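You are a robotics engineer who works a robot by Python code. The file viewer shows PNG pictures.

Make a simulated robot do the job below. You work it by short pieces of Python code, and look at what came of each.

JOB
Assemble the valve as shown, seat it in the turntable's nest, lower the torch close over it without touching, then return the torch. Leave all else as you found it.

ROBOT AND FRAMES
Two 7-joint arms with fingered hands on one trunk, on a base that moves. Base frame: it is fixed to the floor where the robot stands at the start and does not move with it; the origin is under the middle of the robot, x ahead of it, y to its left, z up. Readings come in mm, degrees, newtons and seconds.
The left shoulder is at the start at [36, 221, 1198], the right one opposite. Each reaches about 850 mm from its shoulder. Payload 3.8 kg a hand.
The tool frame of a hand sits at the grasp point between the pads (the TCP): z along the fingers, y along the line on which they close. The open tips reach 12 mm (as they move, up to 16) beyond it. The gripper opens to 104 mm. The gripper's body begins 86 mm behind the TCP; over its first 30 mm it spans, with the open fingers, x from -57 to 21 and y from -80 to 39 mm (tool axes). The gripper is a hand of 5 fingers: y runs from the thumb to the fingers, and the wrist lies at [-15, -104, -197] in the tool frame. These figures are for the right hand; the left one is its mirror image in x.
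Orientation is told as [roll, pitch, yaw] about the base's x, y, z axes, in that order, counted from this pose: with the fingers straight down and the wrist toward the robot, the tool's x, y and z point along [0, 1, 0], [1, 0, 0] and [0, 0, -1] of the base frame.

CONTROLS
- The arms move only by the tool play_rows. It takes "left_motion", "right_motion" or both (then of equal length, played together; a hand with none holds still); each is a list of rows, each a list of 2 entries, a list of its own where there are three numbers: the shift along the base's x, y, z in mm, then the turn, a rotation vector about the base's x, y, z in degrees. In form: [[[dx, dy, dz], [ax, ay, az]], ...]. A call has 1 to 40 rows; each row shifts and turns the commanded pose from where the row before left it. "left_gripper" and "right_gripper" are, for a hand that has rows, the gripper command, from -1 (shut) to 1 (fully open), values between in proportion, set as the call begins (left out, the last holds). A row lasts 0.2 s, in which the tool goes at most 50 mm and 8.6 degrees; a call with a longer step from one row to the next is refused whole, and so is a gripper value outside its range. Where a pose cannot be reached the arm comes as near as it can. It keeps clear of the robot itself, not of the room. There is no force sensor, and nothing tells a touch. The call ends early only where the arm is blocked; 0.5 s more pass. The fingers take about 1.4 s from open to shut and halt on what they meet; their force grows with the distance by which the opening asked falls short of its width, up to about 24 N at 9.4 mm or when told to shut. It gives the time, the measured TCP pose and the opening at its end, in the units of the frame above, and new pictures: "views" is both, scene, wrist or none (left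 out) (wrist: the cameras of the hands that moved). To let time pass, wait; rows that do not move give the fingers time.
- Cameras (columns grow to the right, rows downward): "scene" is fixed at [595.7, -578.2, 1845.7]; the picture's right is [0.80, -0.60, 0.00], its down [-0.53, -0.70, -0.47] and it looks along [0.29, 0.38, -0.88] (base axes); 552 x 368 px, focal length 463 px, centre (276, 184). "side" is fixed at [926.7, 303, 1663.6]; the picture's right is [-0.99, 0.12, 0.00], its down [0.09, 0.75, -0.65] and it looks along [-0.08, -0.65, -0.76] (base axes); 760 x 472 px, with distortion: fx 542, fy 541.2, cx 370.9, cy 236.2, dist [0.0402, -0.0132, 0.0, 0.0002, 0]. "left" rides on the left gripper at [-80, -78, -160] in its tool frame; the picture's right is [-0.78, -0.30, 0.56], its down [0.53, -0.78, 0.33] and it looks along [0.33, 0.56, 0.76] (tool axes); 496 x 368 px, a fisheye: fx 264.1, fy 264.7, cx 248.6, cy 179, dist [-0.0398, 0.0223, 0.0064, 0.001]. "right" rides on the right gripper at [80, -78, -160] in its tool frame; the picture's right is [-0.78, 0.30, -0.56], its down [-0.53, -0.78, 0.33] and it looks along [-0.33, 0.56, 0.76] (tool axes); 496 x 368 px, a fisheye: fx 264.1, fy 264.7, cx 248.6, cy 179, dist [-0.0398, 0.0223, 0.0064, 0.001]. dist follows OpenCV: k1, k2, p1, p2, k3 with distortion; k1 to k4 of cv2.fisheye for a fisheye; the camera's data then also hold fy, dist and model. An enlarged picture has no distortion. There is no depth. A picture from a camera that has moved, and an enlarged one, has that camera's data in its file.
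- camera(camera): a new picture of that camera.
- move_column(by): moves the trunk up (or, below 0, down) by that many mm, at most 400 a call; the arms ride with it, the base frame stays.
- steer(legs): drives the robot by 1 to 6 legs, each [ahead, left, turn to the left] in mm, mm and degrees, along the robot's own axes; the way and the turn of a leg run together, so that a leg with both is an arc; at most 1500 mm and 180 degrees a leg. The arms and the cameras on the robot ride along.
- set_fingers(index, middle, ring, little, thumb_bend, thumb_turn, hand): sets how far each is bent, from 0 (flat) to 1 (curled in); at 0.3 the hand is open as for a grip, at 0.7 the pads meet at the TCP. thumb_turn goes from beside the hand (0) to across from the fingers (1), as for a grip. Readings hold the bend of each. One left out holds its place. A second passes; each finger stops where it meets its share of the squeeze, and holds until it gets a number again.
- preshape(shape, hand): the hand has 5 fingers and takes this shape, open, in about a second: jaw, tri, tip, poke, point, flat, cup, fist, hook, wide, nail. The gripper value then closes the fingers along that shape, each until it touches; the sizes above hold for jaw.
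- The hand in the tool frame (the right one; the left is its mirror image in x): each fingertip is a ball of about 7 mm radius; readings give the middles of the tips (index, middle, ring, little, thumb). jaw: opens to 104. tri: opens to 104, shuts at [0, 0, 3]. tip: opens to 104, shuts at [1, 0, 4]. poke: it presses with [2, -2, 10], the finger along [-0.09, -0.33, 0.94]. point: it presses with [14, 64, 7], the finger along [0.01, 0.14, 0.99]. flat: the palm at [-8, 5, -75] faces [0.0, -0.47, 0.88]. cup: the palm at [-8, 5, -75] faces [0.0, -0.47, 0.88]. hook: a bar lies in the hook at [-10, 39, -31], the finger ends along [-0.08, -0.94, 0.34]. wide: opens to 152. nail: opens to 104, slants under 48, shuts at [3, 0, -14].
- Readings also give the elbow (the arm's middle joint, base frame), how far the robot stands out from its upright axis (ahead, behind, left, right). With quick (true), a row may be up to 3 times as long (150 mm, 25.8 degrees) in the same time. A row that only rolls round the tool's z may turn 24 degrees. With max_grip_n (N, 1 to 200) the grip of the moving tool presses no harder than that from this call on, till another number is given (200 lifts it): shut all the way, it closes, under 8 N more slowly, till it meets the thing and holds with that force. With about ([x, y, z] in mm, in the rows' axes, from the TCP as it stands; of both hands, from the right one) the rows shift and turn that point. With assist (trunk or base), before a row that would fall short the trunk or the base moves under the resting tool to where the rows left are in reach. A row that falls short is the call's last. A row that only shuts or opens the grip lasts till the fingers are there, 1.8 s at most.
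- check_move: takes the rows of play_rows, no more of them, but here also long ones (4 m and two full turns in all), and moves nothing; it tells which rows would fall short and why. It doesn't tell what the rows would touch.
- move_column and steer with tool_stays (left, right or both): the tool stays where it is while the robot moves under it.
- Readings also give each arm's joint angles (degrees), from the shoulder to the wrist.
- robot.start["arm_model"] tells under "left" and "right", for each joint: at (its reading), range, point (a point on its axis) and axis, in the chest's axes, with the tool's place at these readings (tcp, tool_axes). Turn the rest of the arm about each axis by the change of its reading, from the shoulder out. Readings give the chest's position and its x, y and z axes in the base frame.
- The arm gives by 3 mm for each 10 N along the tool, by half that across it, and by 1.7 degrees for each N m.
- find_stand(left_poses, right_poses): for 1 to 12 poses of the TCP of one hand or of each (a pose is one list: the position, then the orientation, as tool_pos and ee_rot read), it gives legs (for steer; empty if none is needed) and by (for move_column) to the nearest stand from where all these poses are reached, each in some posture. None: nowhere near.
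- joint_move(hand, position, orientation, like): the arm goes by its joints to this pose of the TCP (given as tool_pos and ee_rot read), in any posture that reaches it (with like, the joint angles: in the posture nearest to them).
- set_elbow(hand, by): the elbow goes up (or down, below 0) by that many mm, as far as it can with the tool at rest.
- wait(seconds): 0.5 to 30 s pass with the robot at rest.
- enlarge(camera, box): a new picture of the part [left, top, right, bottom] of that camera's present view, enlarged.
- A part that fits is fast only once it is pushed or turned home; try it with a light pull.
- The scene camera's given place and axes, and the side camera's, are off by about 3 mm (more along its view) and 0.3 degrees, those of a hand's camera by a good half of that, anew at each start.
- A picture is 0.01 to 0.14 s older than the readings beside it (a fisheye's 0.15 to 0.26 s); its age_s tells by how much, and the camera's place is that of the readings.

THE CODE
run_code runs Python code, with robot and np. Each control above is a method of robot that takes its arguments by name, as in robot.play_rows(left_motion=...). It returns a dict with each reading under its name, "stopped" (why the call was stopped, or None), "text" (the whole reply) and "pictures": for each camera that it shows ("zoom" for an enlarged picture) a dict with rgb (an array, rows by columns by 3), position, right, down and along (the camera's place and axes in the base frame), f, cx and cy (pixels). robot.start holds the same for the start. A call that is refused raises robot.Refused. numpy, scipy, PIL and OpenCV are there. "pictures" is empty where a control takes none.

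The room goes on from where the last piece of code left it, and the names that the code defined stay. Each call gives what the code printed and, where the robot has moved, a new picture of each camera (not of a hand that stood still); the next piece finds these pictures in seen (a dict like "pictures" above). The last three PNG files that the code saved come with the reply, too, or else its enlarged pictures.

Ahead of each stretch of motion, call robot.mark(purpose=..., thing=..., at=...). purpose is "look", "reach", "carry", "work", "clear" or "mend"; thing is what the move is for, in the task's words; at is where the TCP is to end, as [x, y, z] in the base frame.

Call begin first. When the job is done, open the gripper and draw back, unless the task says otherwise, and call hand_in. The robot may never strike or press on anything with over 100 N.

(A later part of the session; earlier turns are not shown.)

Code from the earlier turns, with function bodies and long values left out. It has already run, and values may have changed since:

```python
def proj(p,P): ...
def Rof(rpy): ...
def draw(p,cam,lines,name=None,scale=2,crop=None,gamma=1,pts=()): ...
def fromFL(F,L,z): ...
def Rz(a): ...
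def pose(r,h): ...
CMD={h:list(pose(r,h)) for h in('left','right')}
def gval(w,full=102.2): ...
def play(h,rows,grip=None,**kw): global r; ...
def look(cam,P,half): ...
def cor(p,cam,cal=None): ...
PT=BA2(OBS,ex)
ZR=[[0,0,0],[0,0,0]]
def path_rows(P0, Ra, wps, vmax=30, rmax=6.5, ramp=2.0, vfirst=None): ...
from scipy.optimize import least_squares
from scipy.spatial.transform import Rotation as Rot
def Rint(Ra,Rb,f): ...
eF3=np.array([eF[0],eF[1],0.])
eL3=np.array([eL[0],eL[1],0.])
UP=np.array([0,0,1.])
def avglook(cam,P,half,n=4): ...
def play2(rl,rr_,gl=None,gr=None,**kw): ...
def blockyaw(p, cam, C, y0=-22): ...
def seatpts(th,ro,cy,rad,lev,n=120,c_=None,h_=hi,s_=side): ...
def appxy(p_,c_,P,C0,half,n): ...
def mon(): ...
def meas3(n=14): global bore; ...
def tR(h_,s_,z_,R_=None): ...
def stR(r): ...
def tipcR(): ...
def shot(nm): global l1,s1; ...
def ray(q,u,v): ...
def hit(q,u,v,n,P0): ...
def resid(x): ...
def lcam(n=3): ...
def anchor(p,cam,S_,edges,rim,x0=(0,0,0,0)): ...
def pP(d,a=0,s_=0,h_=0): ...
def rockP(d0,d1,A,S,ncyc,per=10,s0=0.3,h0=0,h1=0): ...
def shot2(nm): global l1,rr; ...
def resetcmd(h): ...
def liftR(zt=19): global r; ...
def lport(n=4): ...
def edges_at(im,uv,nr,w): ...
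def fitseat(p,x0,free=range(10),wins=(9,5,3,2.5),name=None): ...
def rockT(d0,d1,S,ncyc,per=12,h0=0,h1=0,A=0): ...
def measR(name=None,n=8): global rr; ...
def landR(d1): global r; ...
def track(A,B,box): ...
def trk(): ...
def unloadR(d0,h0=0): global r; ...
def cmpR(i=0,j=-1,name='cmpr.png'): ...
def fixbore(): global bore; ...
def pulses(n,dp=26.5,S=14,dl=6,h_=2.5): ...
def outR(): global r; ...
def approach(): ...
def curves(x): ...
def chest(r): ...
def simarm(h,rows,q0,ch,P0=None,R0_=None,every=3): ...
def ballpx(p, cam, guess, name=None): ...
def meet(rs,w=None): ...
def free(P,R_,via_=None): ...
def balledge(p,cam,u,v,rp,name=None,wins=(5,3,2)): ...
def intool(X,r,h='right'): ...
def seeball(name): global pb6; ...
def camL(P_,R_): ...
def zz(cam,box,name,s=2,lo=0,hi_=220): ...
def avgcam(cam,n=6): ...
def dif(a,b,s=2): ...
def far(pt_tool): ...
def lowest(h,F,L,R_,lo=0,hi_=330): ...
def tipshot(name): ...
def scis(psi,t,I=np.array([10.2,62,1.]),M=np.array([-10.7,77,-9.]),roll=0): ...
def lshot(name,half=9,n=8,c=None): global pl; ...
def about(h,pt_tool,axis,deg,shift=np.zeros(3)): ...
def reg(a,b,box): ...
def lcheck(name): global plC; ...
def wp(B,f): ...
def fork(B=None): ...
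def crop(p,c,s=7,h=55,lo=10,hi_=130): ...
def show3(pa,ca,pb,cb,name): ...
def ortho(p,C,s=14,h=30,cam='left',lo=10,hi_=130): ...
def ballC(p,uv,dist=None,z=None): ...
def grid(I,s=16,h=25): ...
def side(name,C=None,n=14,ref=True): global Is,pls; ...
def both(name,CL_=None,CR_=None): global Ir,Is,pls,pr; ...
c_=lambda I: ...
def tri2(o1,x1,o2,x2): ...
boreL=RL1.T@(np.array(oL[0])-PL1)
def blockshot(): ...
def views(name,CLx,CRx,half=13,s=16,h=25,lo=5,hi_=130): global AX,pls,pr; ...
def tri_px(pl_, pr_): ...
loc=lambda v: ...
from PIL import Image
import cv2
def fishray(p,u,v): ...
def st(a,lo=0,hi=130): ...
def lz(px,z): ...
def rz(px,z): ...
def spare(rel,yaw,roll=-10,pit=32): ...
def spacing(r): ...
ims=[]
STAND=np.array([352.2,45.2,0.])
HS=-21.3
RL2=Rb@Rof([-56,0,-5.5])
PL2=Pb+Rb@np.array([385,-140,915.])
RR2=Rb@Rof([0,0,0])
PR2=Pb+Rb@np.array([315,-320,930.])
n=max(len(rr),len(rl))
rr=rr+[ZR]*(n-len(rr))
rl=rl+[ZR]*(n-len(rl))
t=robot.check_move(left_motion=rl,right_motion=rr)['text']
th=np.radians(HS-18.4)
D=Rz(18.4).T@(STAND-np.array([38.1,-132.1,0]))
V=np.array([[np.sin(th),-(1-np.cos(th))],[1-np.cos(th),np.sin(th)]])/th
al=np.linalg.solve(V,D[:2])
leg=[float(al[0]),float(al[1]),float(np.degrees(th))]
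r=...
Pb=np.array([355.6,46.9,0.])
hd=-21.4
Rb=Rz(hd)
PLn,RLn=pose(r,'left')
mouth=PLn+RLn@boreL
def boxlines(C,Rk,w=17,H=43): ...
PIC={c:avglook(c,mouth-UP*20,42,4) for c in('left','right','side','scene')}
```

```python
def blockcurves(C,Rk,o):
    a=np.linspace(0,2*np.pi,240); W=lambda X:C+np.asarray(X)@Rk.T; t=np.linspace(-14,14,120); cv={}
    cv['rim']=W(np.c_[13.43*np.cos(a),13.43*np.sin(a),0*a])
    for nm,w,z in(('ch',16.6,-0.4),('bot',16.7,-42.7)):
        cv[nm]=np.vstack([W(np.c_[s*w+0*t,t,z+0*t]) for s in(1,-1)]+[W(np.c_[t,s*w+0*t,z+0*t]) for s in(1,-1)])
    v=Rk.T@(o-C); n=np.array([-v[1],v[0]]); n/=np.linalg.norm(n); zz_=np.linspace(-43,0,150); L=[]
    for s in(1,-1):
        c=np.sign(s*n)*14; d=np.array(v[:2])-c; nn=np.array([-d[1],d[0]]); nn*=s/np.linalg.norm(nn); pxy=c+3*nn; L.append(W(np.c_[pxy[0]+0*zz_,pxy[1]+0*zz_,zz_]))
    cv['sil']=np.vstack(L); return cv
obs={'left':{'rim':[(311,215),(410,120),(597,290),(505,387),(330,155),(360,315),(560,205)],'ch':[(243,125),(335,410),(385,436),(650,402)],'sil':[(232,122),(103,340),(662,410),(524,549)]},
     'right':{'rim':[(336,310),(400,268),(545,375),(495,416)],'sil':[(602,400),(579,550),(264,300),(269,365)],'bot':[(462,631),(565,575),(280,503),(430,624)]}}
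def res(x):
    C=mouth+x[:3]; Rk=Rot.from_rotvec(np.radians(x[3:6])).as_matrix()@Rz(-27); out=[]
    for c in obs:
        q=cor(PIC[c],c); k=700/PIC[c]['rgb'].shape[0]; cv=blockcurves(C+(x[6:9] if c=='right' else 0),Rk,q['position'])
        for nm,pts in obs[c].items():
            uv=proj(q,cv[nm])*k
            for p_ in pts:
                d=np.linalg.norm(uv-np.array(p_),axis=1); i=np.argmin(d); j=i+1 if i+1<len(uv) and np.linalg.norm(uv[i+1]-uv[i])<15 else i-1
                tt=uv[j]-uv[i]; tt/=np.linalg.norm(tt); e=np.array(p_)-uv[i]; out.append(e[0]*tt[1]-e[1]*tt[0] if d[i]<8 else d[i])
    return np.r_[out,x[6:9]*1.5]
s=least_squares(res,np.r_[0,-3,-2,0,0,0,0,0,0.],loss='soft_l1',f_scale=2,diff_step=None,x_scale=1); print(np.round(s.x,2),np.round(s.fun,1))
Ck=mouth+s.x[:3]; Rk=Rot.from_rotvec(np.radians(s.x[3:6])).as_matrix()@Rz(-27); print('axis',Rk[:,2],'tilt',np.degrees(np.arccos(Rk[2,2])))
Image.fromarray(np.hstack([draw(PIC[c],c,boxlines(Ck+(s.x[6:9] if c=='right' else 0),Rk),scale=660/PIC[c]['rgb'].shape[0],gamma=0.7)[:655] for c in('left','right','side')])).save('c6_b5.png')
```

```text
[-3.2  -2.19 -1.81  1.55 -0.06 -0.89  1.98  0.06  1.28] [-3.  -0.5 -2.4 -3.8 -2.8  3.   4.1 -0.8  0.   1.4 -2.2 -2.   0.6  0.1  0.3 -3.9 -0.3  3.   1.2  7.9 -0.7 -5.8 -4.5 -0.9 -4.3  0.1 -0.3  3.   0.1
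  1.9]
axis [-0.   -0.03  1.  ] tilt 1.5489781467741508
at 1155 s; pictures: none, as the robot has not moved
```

View /workdir/runs/start0/c6_b5.png

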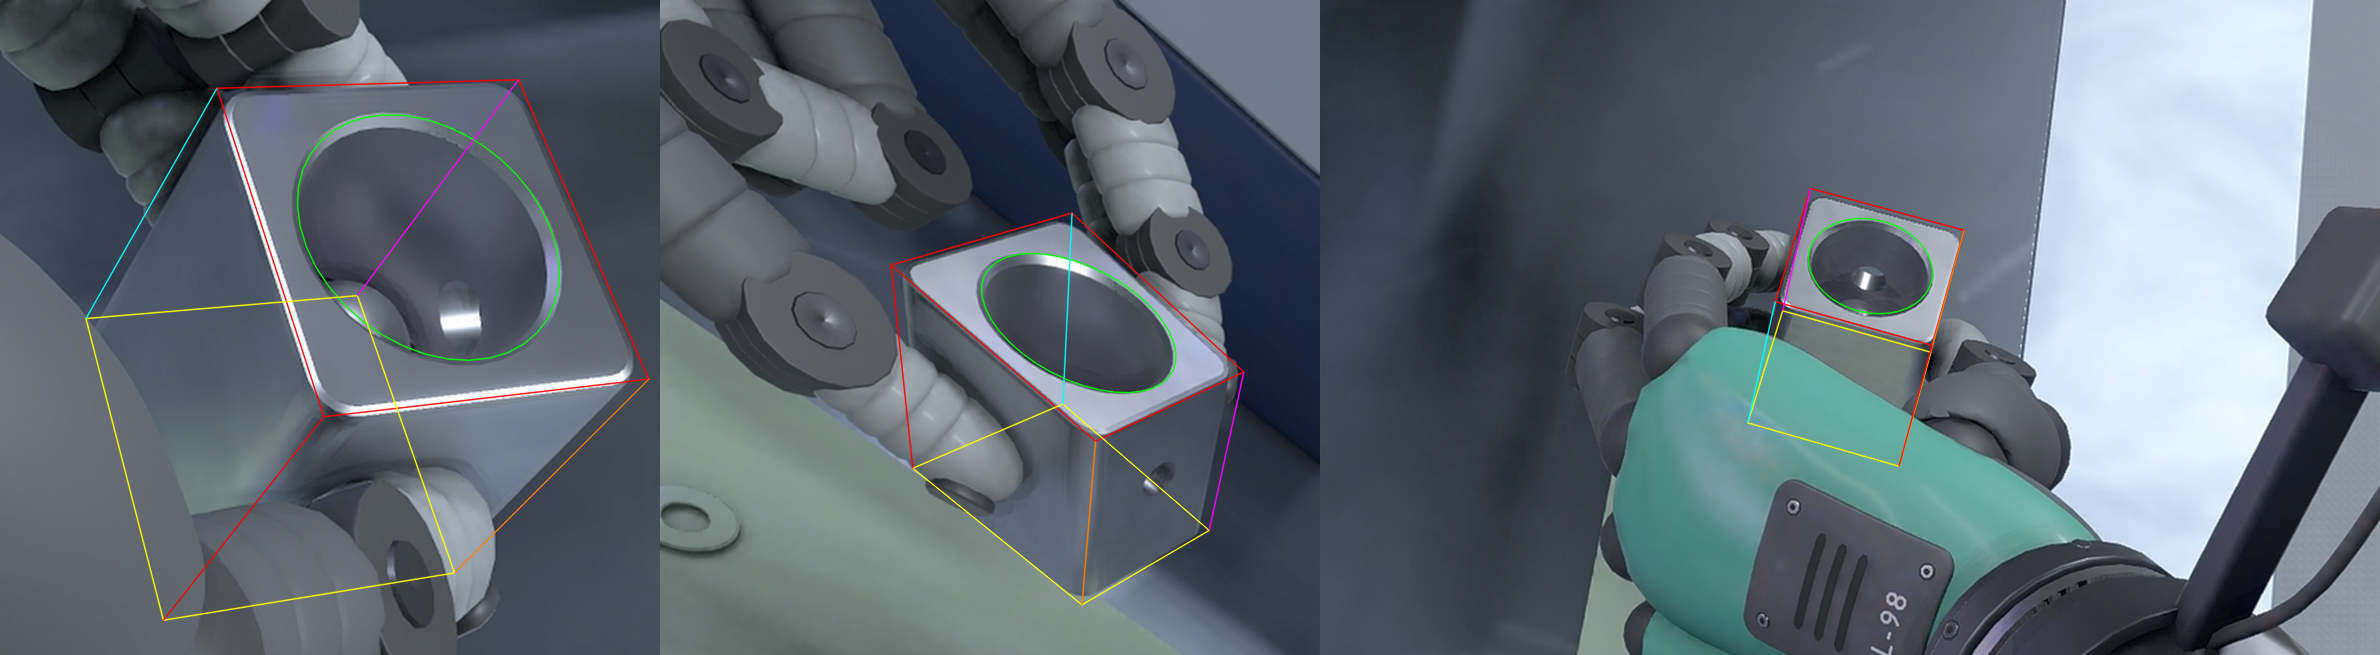

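```python
Rfix=Rot.from_rotvec(np.cross(Rk[:,2],UP)).as_matrix()
boreL=RLn.T@(Ck+np.array([0.5,0,0.4])-PLn)
RLd=Rfix@CMD['left'][1]; bore=np.array([657.6,-239.4,845.4])
PLd=bore-RLd@boreL-UP*0.8
robot.mark(purpose='carry',thing='valve block',at=[float(x) for x in PLd])
rows=path_rows(*CMD['left'],[(PLd+UP*12,RLd)],16,3,2.5)
rows+=[[[0,0,-d],[0,0,0]] for d in (3.5,3,2.5,1.8,1.2)]
rows=path_rows(*CMD['left'],[(PLd+UP*30,RLd),(PLd,RLd)],14,3,4)
r=play('left',rows)
PLn,RLn=pose(r,'left'); print(PLn+RLn@boreL)
PIC={c:avglook(c,bore-UP*20,42,3) for c in('right','side')}
Image.fromarray(np.hstack([draw(PIC[c],c,boxlines(bore,Rz(-27.5)),scale=700/PIC[c]['rgb'].shape[0],gamma=0.7)[:695] for c in('right','side')])).save('c6_b6.png')
```

```text
t 1157.8 stop None | cmd [ 661.66 -235.83  826.65] [-57.71  -0.54 -26.99] | read [ 663.6 -235.1  827.5] [-57.4, -0.8, -27.0] gap 24.2
 tips [[-8.2, 18.9, 4.2], [10.2, 18.3, 3.3], [25.4, -4.9, -65.2], [37.5, -4.2, -70.9], [-0.8, -23.7, 2.8]] q [18.0, 14.8, -62.6, 74.5, 27.2, -6.2, 64.6]
[ 659.43 -238.72  845.42]
at 1158 s; pictures: scene, left, side, c6_b6.png
```

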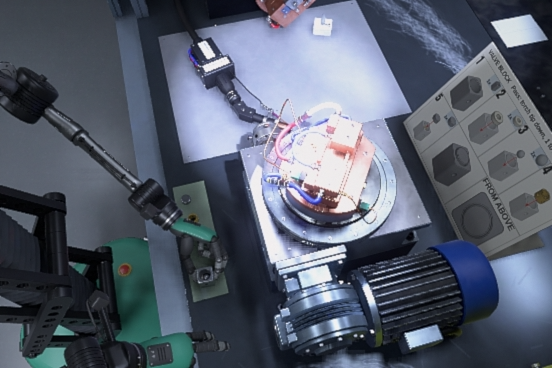

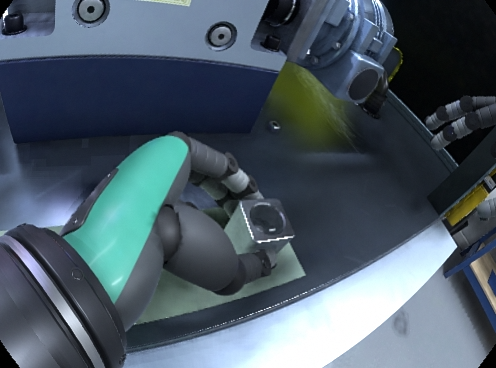

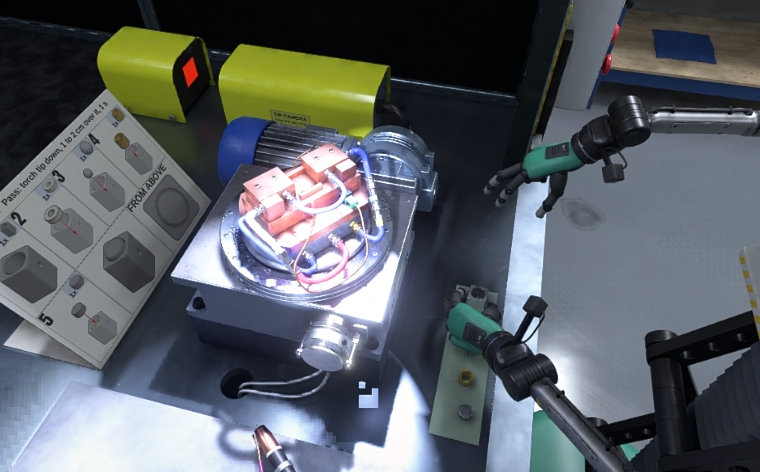

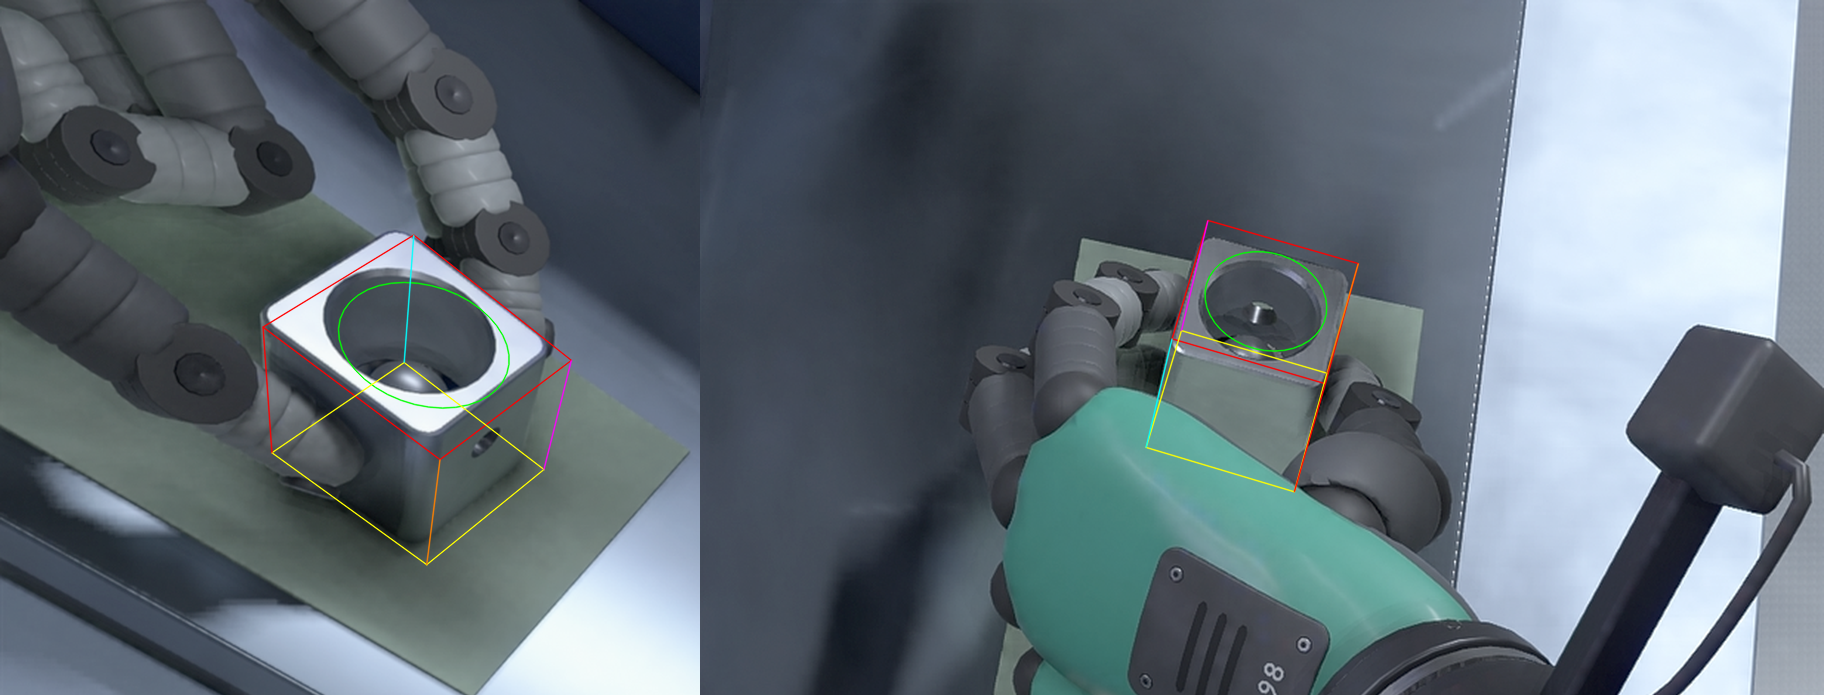

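```python
PL3=np.array([850.,290,1010]); RL3=Rof([0,0,-8])
P0,R0c=CMD['left']; back=-R0c[:,2]
rows1=[[[0,0,-0.5],[0,0,0]]]*2+[ZR]*2
P1=P0-UP*1
rows2=path_rows(P1,R0c,[(P1+back*50+UP*8,R0c),(fromFL(700,260,950),Rint(R0c,RL3,0.45)),(PL3,RL3)],38,6,3)
t=robot.check_move(left_motion=rows1+rows2)['text']; print(len(rows2),t[:300])
simarm('left',rows1+rows2,r['left_joint angles'],chest(r))
if t.startswith('every'):
    robot.mark(purpose='clear',thing='valve block',at=[float(x) for x in PL3])
    r=play('left',rows1+rows2,grip=gval(58))
```

```text
19 every row is in reach
left fingertips at the last pose, as now bent (base frame): [[869.0, 279.0, 1007.0], [871.0, 297.0, 1008.0], [850.0, 315.0, 1077.0], [851.0, 327.0, 1082.0], [828.0, 293.0, 1008.0]]
0 [702.  29. 826.] elbow [ 420.  444. 1051.] wrist [612. 212. 918.] err 0.0 marg 38 [ 18.  15. -63.  74.  27.  -6.  65.]
3 [702.  29. 826.] elbow [ 420.  444. 1051.] wrist [612. 212. 917.] err 0.0 marg 38 [ 18.  15. -63.  74.  27.  -6.  64.]
6 [705.  72. 861.] elbow [ 416.  493. 1063.] wrist [616. 255. 953.] err 0.0 marg 47 [ 18.  24. -61.  87.  30. -10.  66.]
9 [704. 170. 916.] elbow [ 382.  558. 1087.] wrist [ 605.  318. 1051.] err 0.0 marg 33 [ 11.  38. -48. 111.  24. -35.  70.]
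12 [699. 275. 954.] elbow [ 370.  621. 1143.] wrist [ 594.  380. 1121.] err 0.0 marg 19 [  9.  54. -41. 125.  26. -48.  73.]
15 [694. 382. 982.] elbow [ 353.  672. 1232.] wrist [ 586.  448. 1166.] err 0.0 marg 13 [  6.  74. -33. 131.  34. -49.  74.]
18 [ 687.  492. 1002.] elbow [ 343.  686. 1353.] wrist [ 580.  517. 1197.] err 0.0 marg 13 [  3.  99. -31. 131.  39. -40.  80.]
21 [ 680.  580. 1010.] elbow [ 337.  674. 1410.] wrist [ 575.  572. 1207.] err 0.0 marg 17 [  5. 110. -37. 127.  39. -33.  81.]
22 [ 680.  587. 1010.] elbow [ 336.  674. 1412.] wrist [ 575.  576. 1207.] err 0.0 marg 17 [  5. 111. -38. 127.  39. -33.  81.]
t 1163.9 stop None | cmd [ 850.  290. 1010.] [ 0. -0. -8.] | read [ 851.9  290.2 1010.6] [0.2, 0.0, -7.8] gap 59.5
 tips [[-8.3, 37.3, 3.9], [9.0, 36.6, 3.9], [25.2, -6.4, -55.2], [35.0, -8.8, -60.8], [-0.2, -36.8, 3.2]] q [9.1, 109.0, -40.6, 126.7, 40.4, -34.2, 77.7]
at 1164 s; pictures: scene, left, side
```

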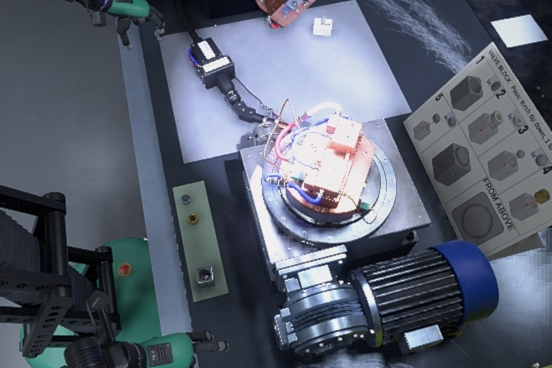

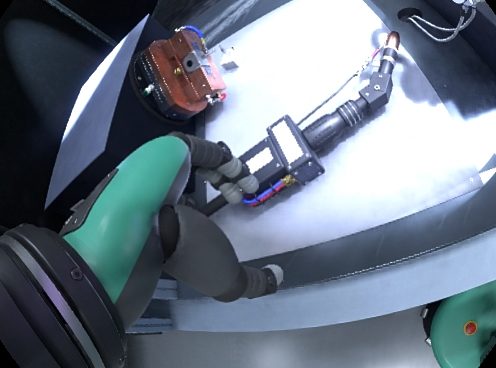

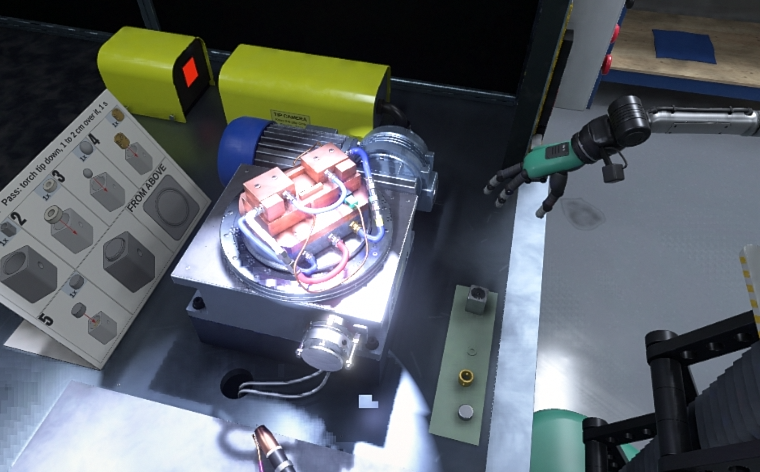

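```python
bore=np.array([659.3,-237.2,845.4]); fixbore(); fixbore()
s1=avglook('side',bore-[0,0,6],26,6); print(blockyaw(s1,'side',bore,-27))
c1=robot.enlarge(camera='side',box=[0,85,220,375])['pictures']['zoom']['rgb']
Image.fromarray(c1).resize((int(c1.shape[1]*1000/c1.shape[0]),1000),Image.LANCZOS).save('c6_b7.png')
ims=[]
for c in('side','scene'):
    row=[]
    for P_ in(bore-UP*8,np.array(PT['cage'])-UP*8,np.array(PT['cap'])-UP*5):
        a=avglook(c,P_,24,4)['rgb']; h_,w_=a.shape[:2]; m=min(h_,w_); a=a[(h_-m)//2:(h_+m)//2,(w_-m)//2:(w_+m)//2]; row.append(np.array(Image.fromarray(a).resize((520,520),Image.LANCZOS)))
    ims.append(np.hstack(row))
Image.fromarray(np.vstack(ims)).save('c6_b8.png')
```

```text
bore [ 659.   -237.04  845.4 ] 0.024
bore [ 659.   -237.04  845.4 ] 0.038
[(-26.4, 269), (-26.6, 59), (-25.7, 35), (-26.7, 81)]
at 1164 s; pictures: c6_b7.png, c6_b8.png
```

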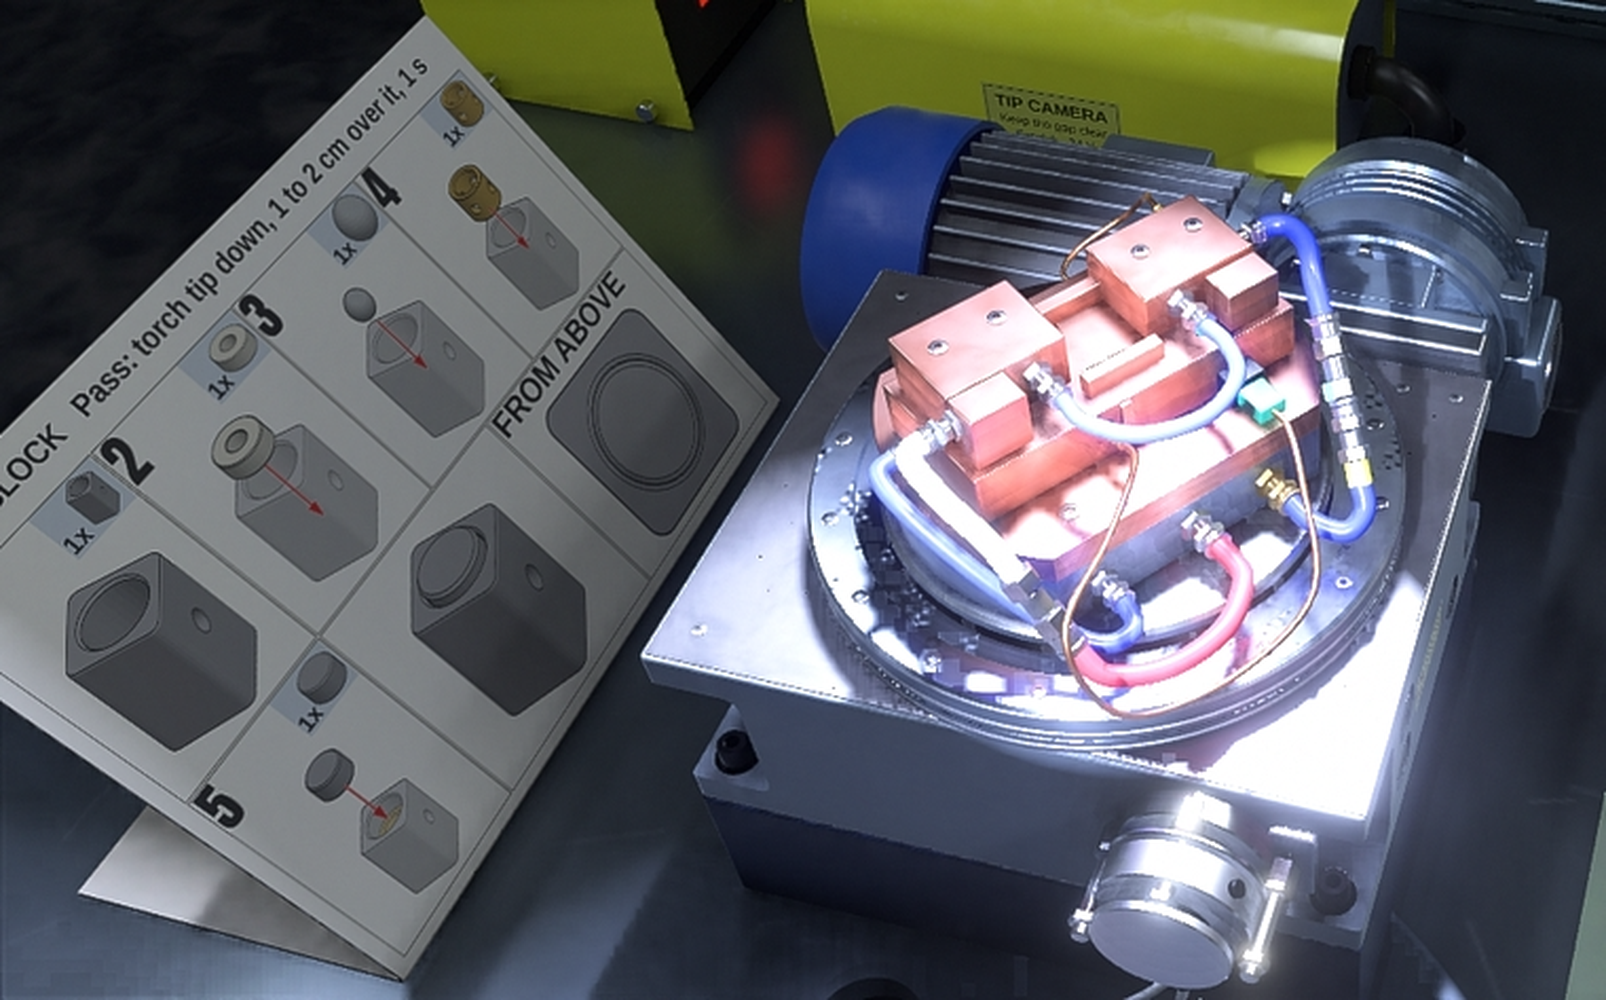

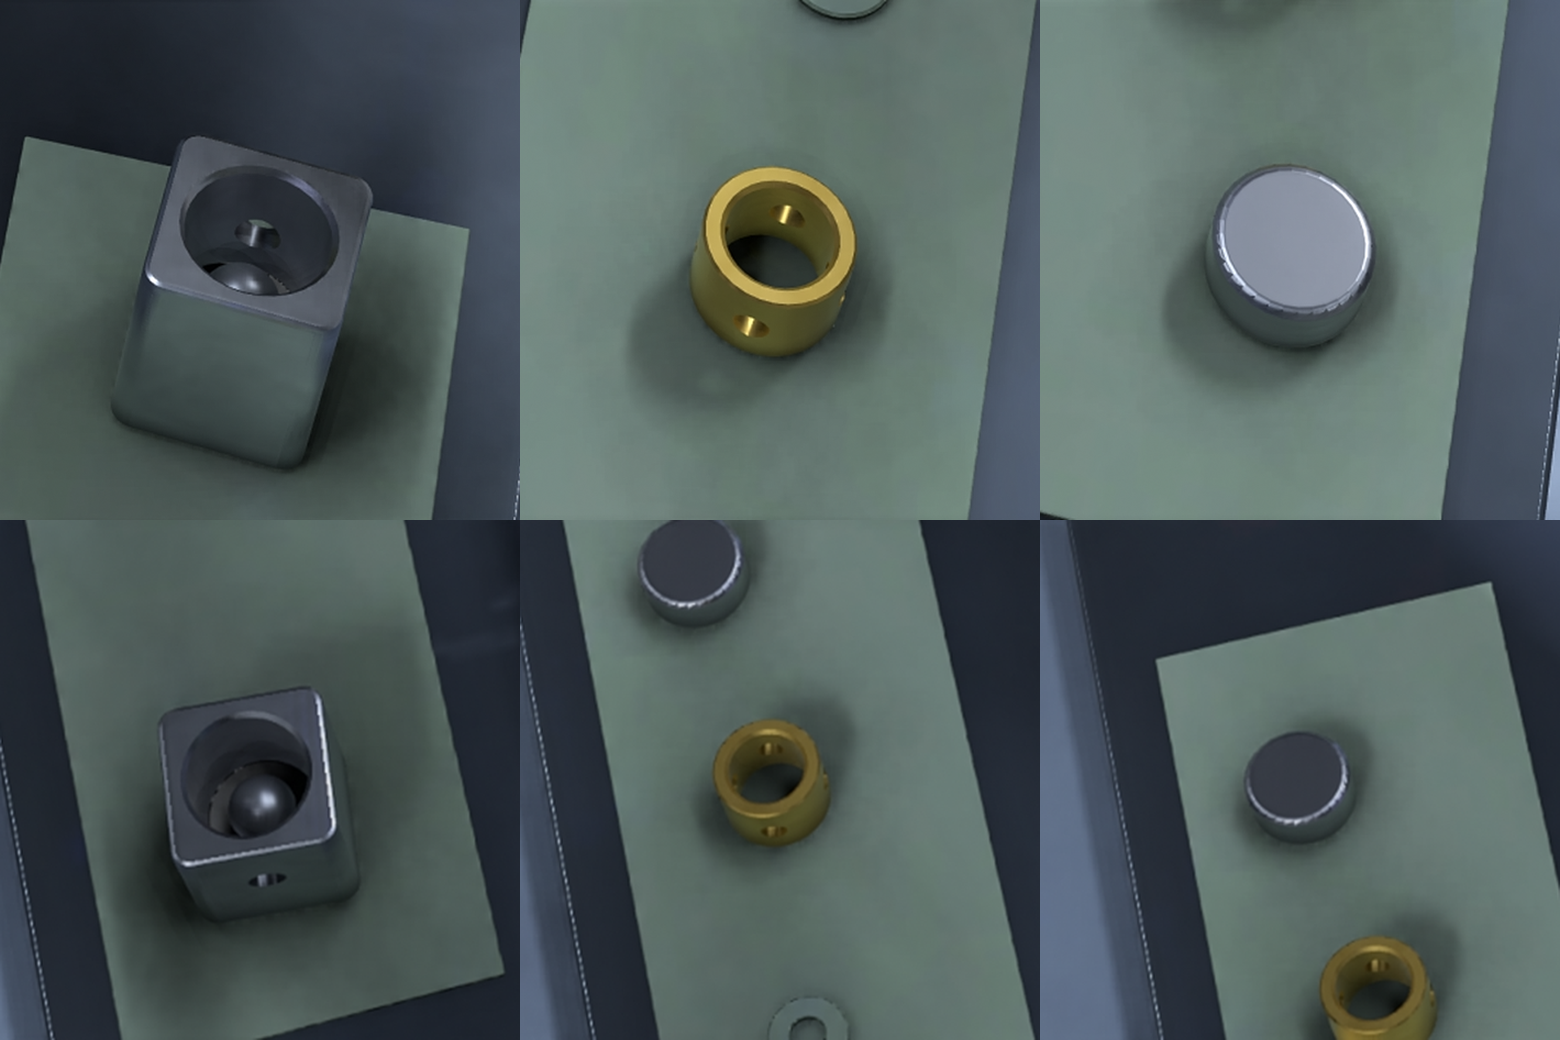

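```python
ims=[]
for c in('scene','side'):
    p_=avglook(c,bore-UP*12,17,8); q=cor(p_,c); L=[]
    a=np.linspace(0,2*np.pi,60)
    for z,rad in((0,13.43),(-26.5,12.5)): L.append(bore+np.c_[rad*np.cos(a),rad*np.sin(a),z+0*a])
    Cb=bore-UP*21.5; v=Cb-q['position']; v/=np.linalg.norm(v); ex=np.cross(v,UP); ex/=np.linalg.norm(ex); ey=np.cross(v,ex)
    L.append(np.array([Cb+7*(np.cos(t_)*ex+np.sin(t_)*ey) for t_ in a]))
    I,_,_,_=ortho(p_,Cb,s=16,h=24,cam=c,lo=0,hi_=120); PIC[c]=p_
    I=I.copy(); cv2.circle(I,(384,384),112,(255,255,0),1,cv2.LINE_AA)
    for Lk,col in zip(L[:2],((255,0,0),(0,255,0))):
        o=q['position']; Pp=o+(Lk-o)*(((Cb-o)@v)/((Lk-o)@v))[:,None]; uv=np.c_[(Pp-Cb)@ex,(Pp-Cb)@ey]*16+384
        cv2.polylines(I,[np.round(uv*16).astype(np.int32)],False,col,1,cv2.LINE_AA,4)
    ims.append(I); print(c,np.round(v,2),np.round(ex,2),np.round(ey,2))
Image.fromarray(np.hstack(ims)).save('c6_b9.png')
```

```text
scene [ 0.06  0.32 -0.95] [ 0.98 -0.17  0.  ] [-0.16 -0.93 -0.32]
side [-0.26 -0.52 -0.81] [-0.9   0.44  0.  ] [ 0.36  0.73 -0.58]
at 1164 s; pictures: c6_b9.png
```

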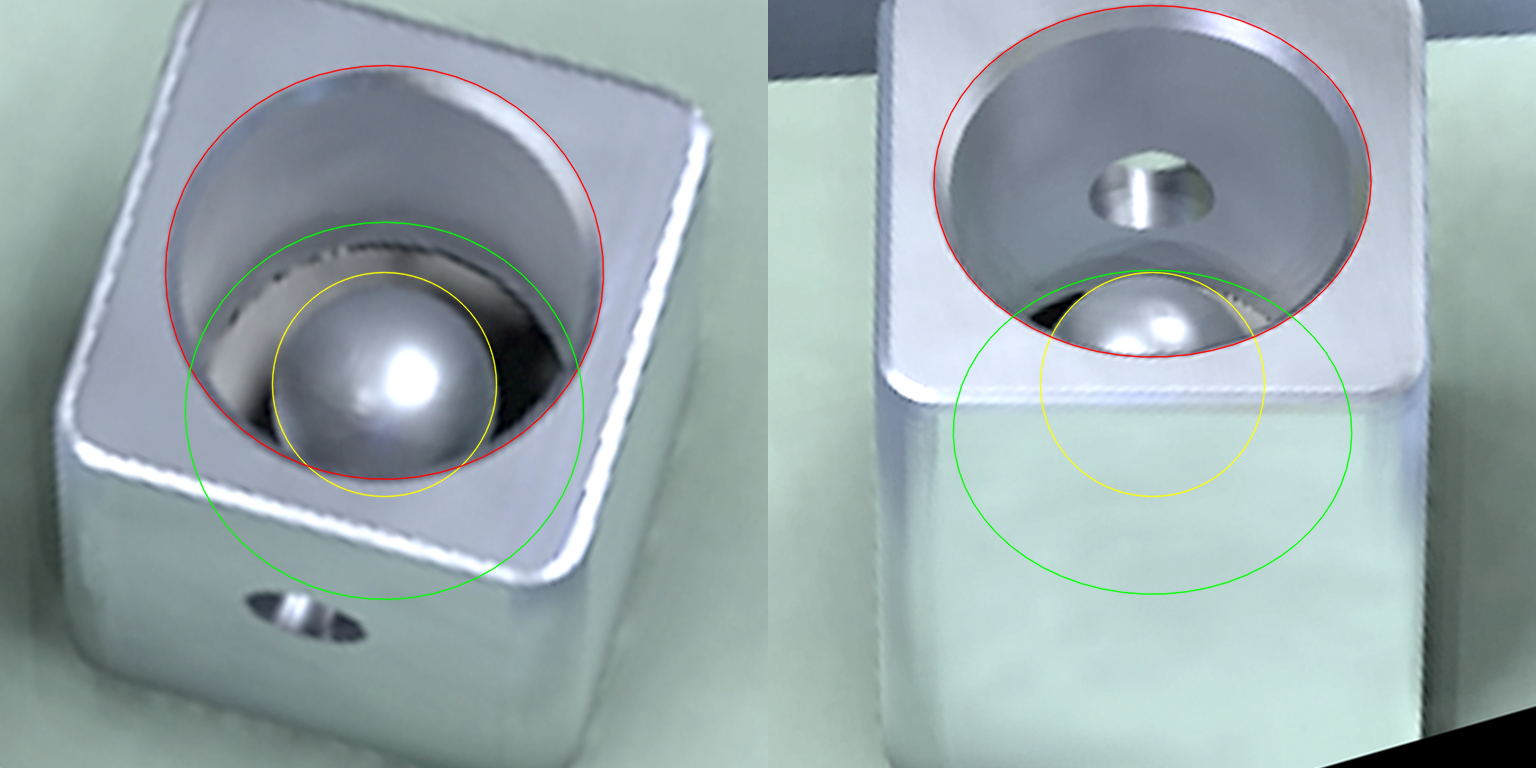

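```python
cage=np.array(PT['cage'],float); RA=Rof([0,0,-22])
GC=np.array([cage[0],cage[1],818.4])-RA@np.array([0,1.0,0])
wps=[(fromFL(668,40,915),RA),(GC+UP*62+fromFL(-3,-14,0),RA),(GC+UP*22,RA)]
rows=path_rows(*CMD['right'],wps,34,6,3)
t=robot.check_move(right_motion=rows)['text']; print(len(rows),t[:300]); simarm('right',rows,r['right_joint angles'],chest(r))
if t.startswith('every'):
    robot.mark(purpose='reach',thing='brass cage',at=[float(x) for x in GC])
    r=robot.preshape(shape='tri',hand='right')
    r=play('right',rows,grip=gval(44))
    PRn,RRn=pose(r,'right'); ft=np.array(r['right_fingertips']); a=np.linspace(0,2*np.pi,50)
    def balls(c,p_,pts,rad=7):
        q=cor(p_,c); L=[]
        for C in pts:
            v=C-q['position']; v/=np.linalg.norm(v); ex=np.cross(v,UP); ex/=np.linalg.norm(ex); ey=np.cross(v,ex); L.append(np.array([C+rad*(np.cos(t_)*ex+np.sin(t_)*ey) for t_ in a]))
        return L
    def ringat(C,rad): return C+np.c_[rad*np.cos(a),rad*np.sin(a),0*a]
    def shot(name,C,half,extra,cams=('side','right'),h='right',tips=(0,1,4),n=4,H=760):
        P_,R_=pose(r,h); f=np.array(r[h+'_fingertips']); ims=[]
        for c in cams:
            p_=avglook(c,C,half,n); PIC[c]=p_
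            im=draw(p_,c,extra+balls(c,p_,[P_+R_@f[i] for i in tips]),scale=H/p_['rgb'].shape[0],gamma=0.7)[:H-2]
            w_=im.shape[1]; ims.append(im[:,max(0,(w_-H)//2-60):(w_+H)//2+60])
        Image.fromarray(np.hstack(ims)).save(name)
    shot('c6_c1.png',cage+UP*8,36,[ringat(cage,11.8),ringat(cage-UP*17.3,11.8)])
```

```text
14 every row is in reach
right fingertips at the last pose, as now bent (base frame): [[776.0, -102.0, 839.0], [788.0, -135.0, 844.0], [694.0, -112.0, 902.0], [690.0, -122.0, 907.0], [707.0, -67.0, 838.0]]
0 [ 634. -136.  930.] elbow [ 211. -233. 1129.] wrist [ 530. -154. 1127.] err 0.0 marg 11 [-38.  38.  14. 133.  27. -58.  19.]
3 [649. -61. 926.] elbow [ 243. -204. 1090.] wrist [ 545.  -77. 1123.] err 0.0 marg 9 [-27.  32.  -3. 135.  11. -67.  26.]
6 [667.  35. 916.] elbow [ 286. -146. 1050.] wrist [ 563.   20. 1113.] err 0.0 marg 15 [-14.  22. -22. 129.  -5. -74.  32.]
9 [687. 139. 896.] elbow [ 328.  -75. 1031.] wrist [ 583.  124. 1093.] err 0.0 marg 29 [ -4.   9. -36. 115. -18. -76.  38.]
12 [695. 180. 847.] elbow [ 343.  -52. 1031.] wrist [ 591.  165. 1044.] err 0.0 marg 28 [ -1.   5. -40. 102. -23. -70.  44.]
13 [696. 181. 840.] elbow [ 345.  -52. 1031.] wrist [ 591.  166. 1038.] err 0.0 marg 28 [ -1.   5. -41. 100. -23. -69.  45.]
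t 1168.0 stop None | cmd [712.88 -92.33 840.4 ] [  0.   0. -22.] | read [712.1 -94.  839.4] [-0.3, 0.1, -22.0] gap 45.5
 tips [[9.0, 29.0, 3.7], [-9.1, 29.9, 2.9], [-24.9, -7.3, -55.0], [-36.7, -7.5, -62.2], [-0.8, -29.7, 3.2]] q [6.9, 11.9, -49.3, 100.3, -16.9, -72.5, 54.3]
at 1168 s; pictures: scene, right, side, c6_c1.png
```

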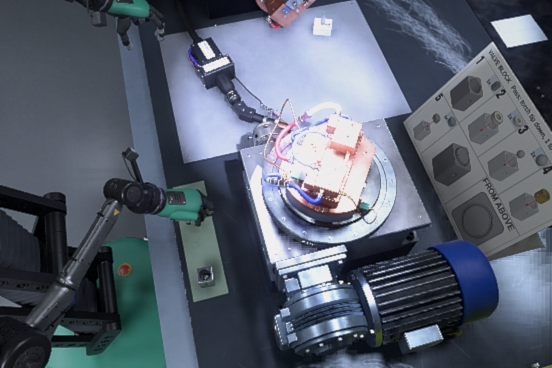

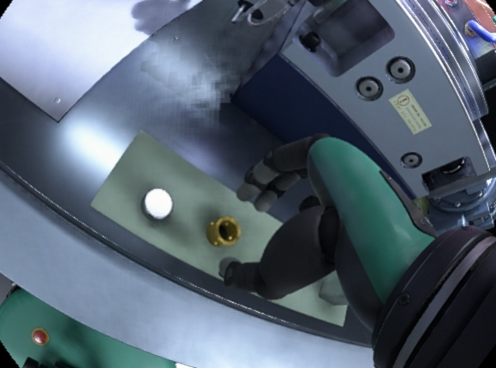

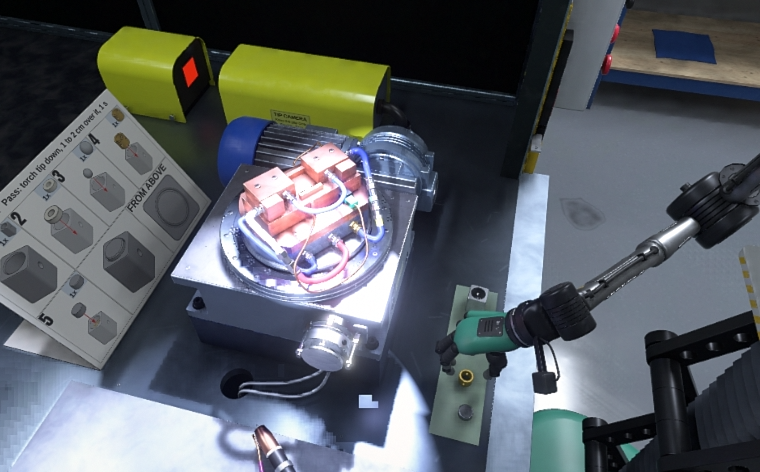

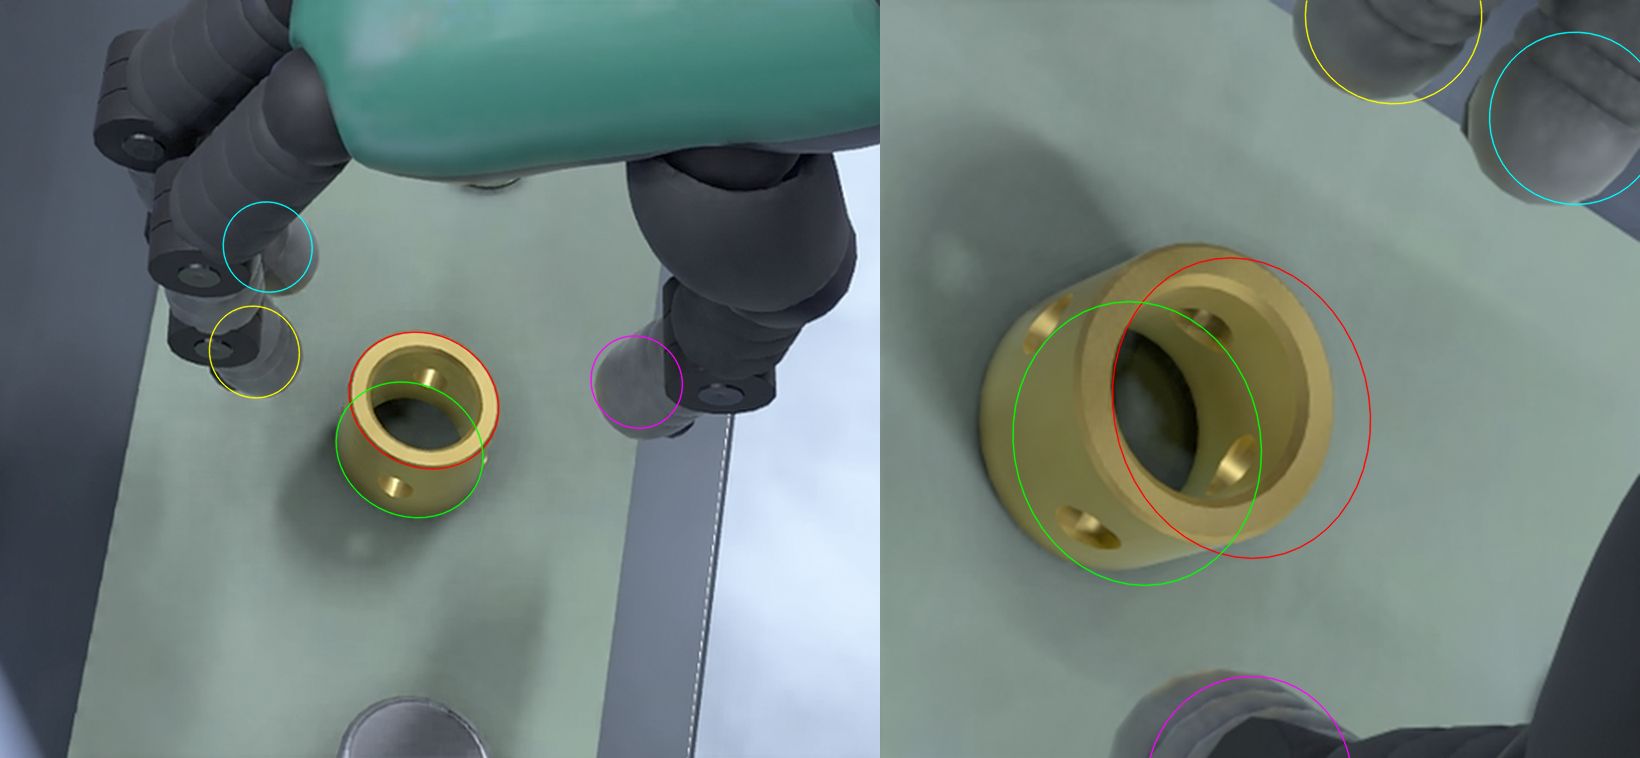

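```python
G=GC+eL3*1.6+eF3*0.3+UP*0.4
r=play('right',path_rows(*CMD['right'],[(G,None)],7,3,2))
r=play('right',[ZR],grip=-1,max_grip_n=12)
shot('c6_c2.png',cage,26,[ringat(cage,11.8),ringat(cage-UP*17.3,11.8)])
```

```text
t 1169.4 stop None | cmd [713.75 -90.96 818.8 ] [  0.   0. -22.] | read [714.2 -91.5 818. ] [-0.3, 0.1, -22.0] gap 45.5
 tips [[9.0, 29.0, 3.7], [-9.1, 29.9, 2.9], [-24.9, -7.3, -55.0], [-36.7, -7.5, -62.2], [-0.8, -29.7, 3.2]] q [6.7, 11.1, -49.6, 96.2, -18.0, -69.2, 55.6]
t 1171.1 stop None | cmd [713.75 -90.96 818.8 ] [  0.   0. -22.] | read [714.4 -91.3 817.9] [-0.2, 0.1, -22.0] gap 20.1
 tips [[9.1, 14.2, 4.5], [-8.9, 16.0, 2.2], [-25.0, -7.4, -55.5], [-36.5, -8.4, -61.8], [0.2, -16.1, 3.0]] q [6.8, 11.1, -49.6, 96.2, -18.0, -69.2, 55.6]
at 1171 s; pictures: scene, right, side, c6_c2.png
```

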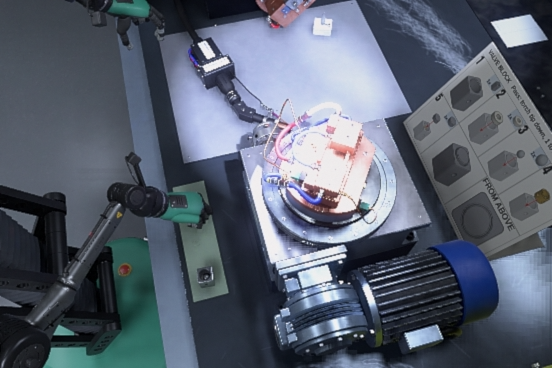

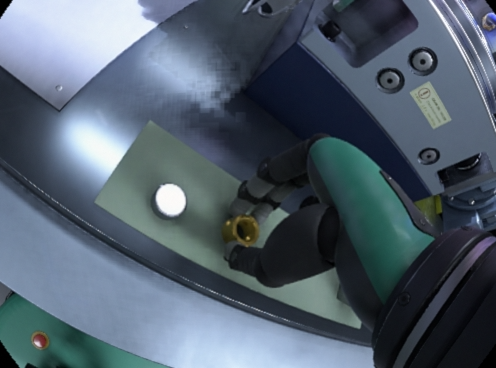

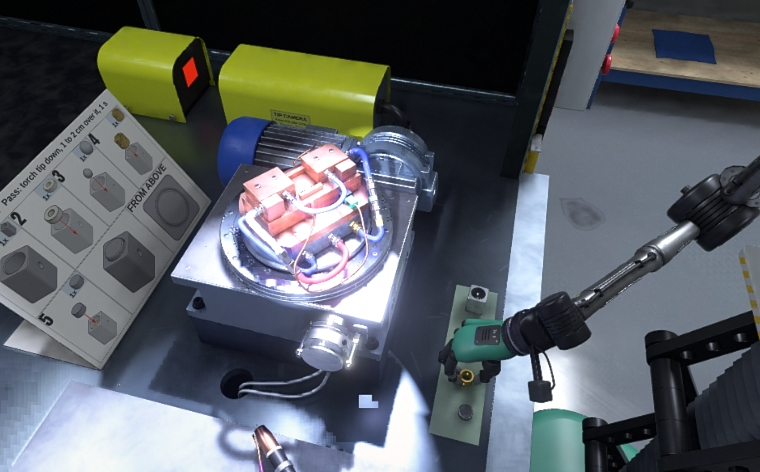

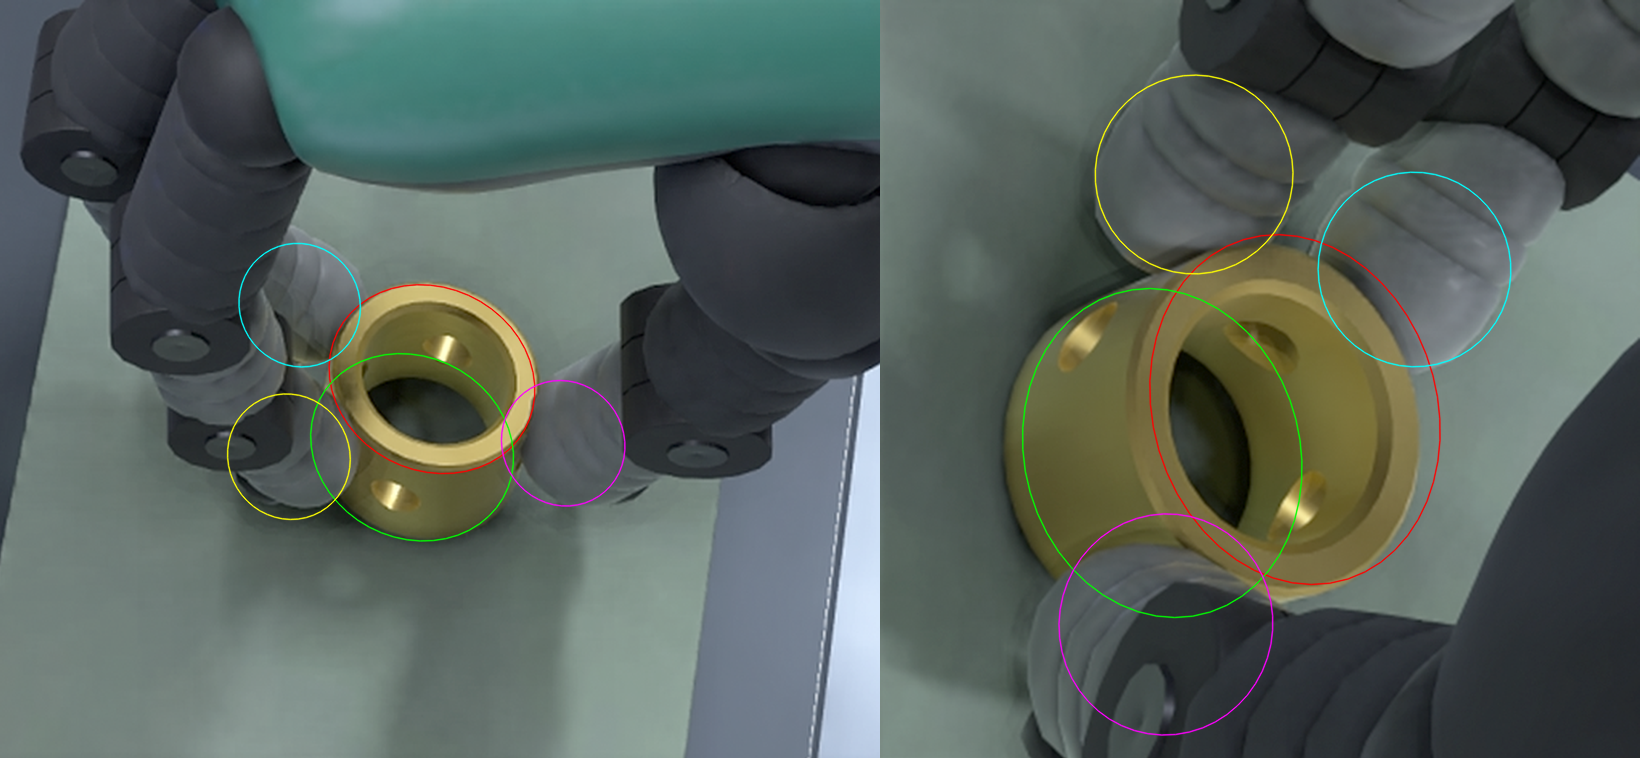

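```python
offc=cage-CMD['right'][0]
T=bore+UP*(17.3+6)-offc
robot.mark(purpose='carry',thing='brass cage',at=[float(x) for x in T])
P0=CMD['right'][0]
rows=path_rows(*CMD['right'],[(P0+UP*25,None),(P0*0.65+T*0.35+UP*42,None),(T+UP*12+eL3*16,None),(T,None)],20,3,3.5)
r=play('right',rows)
Cg=CMD['right'][0]+offc
shot('c6_c3.png',bore+UP*10,28,[ringat(Cg,11.8),ringat(Cg-UP*17.3,11.8),ringat(bore,13.43)],tips=())
```

```text
t 1174.3 stop None | cmd [ 658.95 -235.29  867.89] [  0.   0. -22.] | read [ 658.5 -233.7  868.5] [-0.2, 0.1, -22.0] gap 17.6
 tips [[9.1, 14.2, 4.5], [-7.8, 16.5, 4.0], [-25.1, -5.2, -65.7], [-36.8, -4.7, -70.8], [-0.1, -15.3, 3.0]] q [-0.3, 35.8, -35.9, 116.7, 0.5, -67.0, 49.2]
at 1174 s; pictures: scene, right, side, c6_c3.png
```

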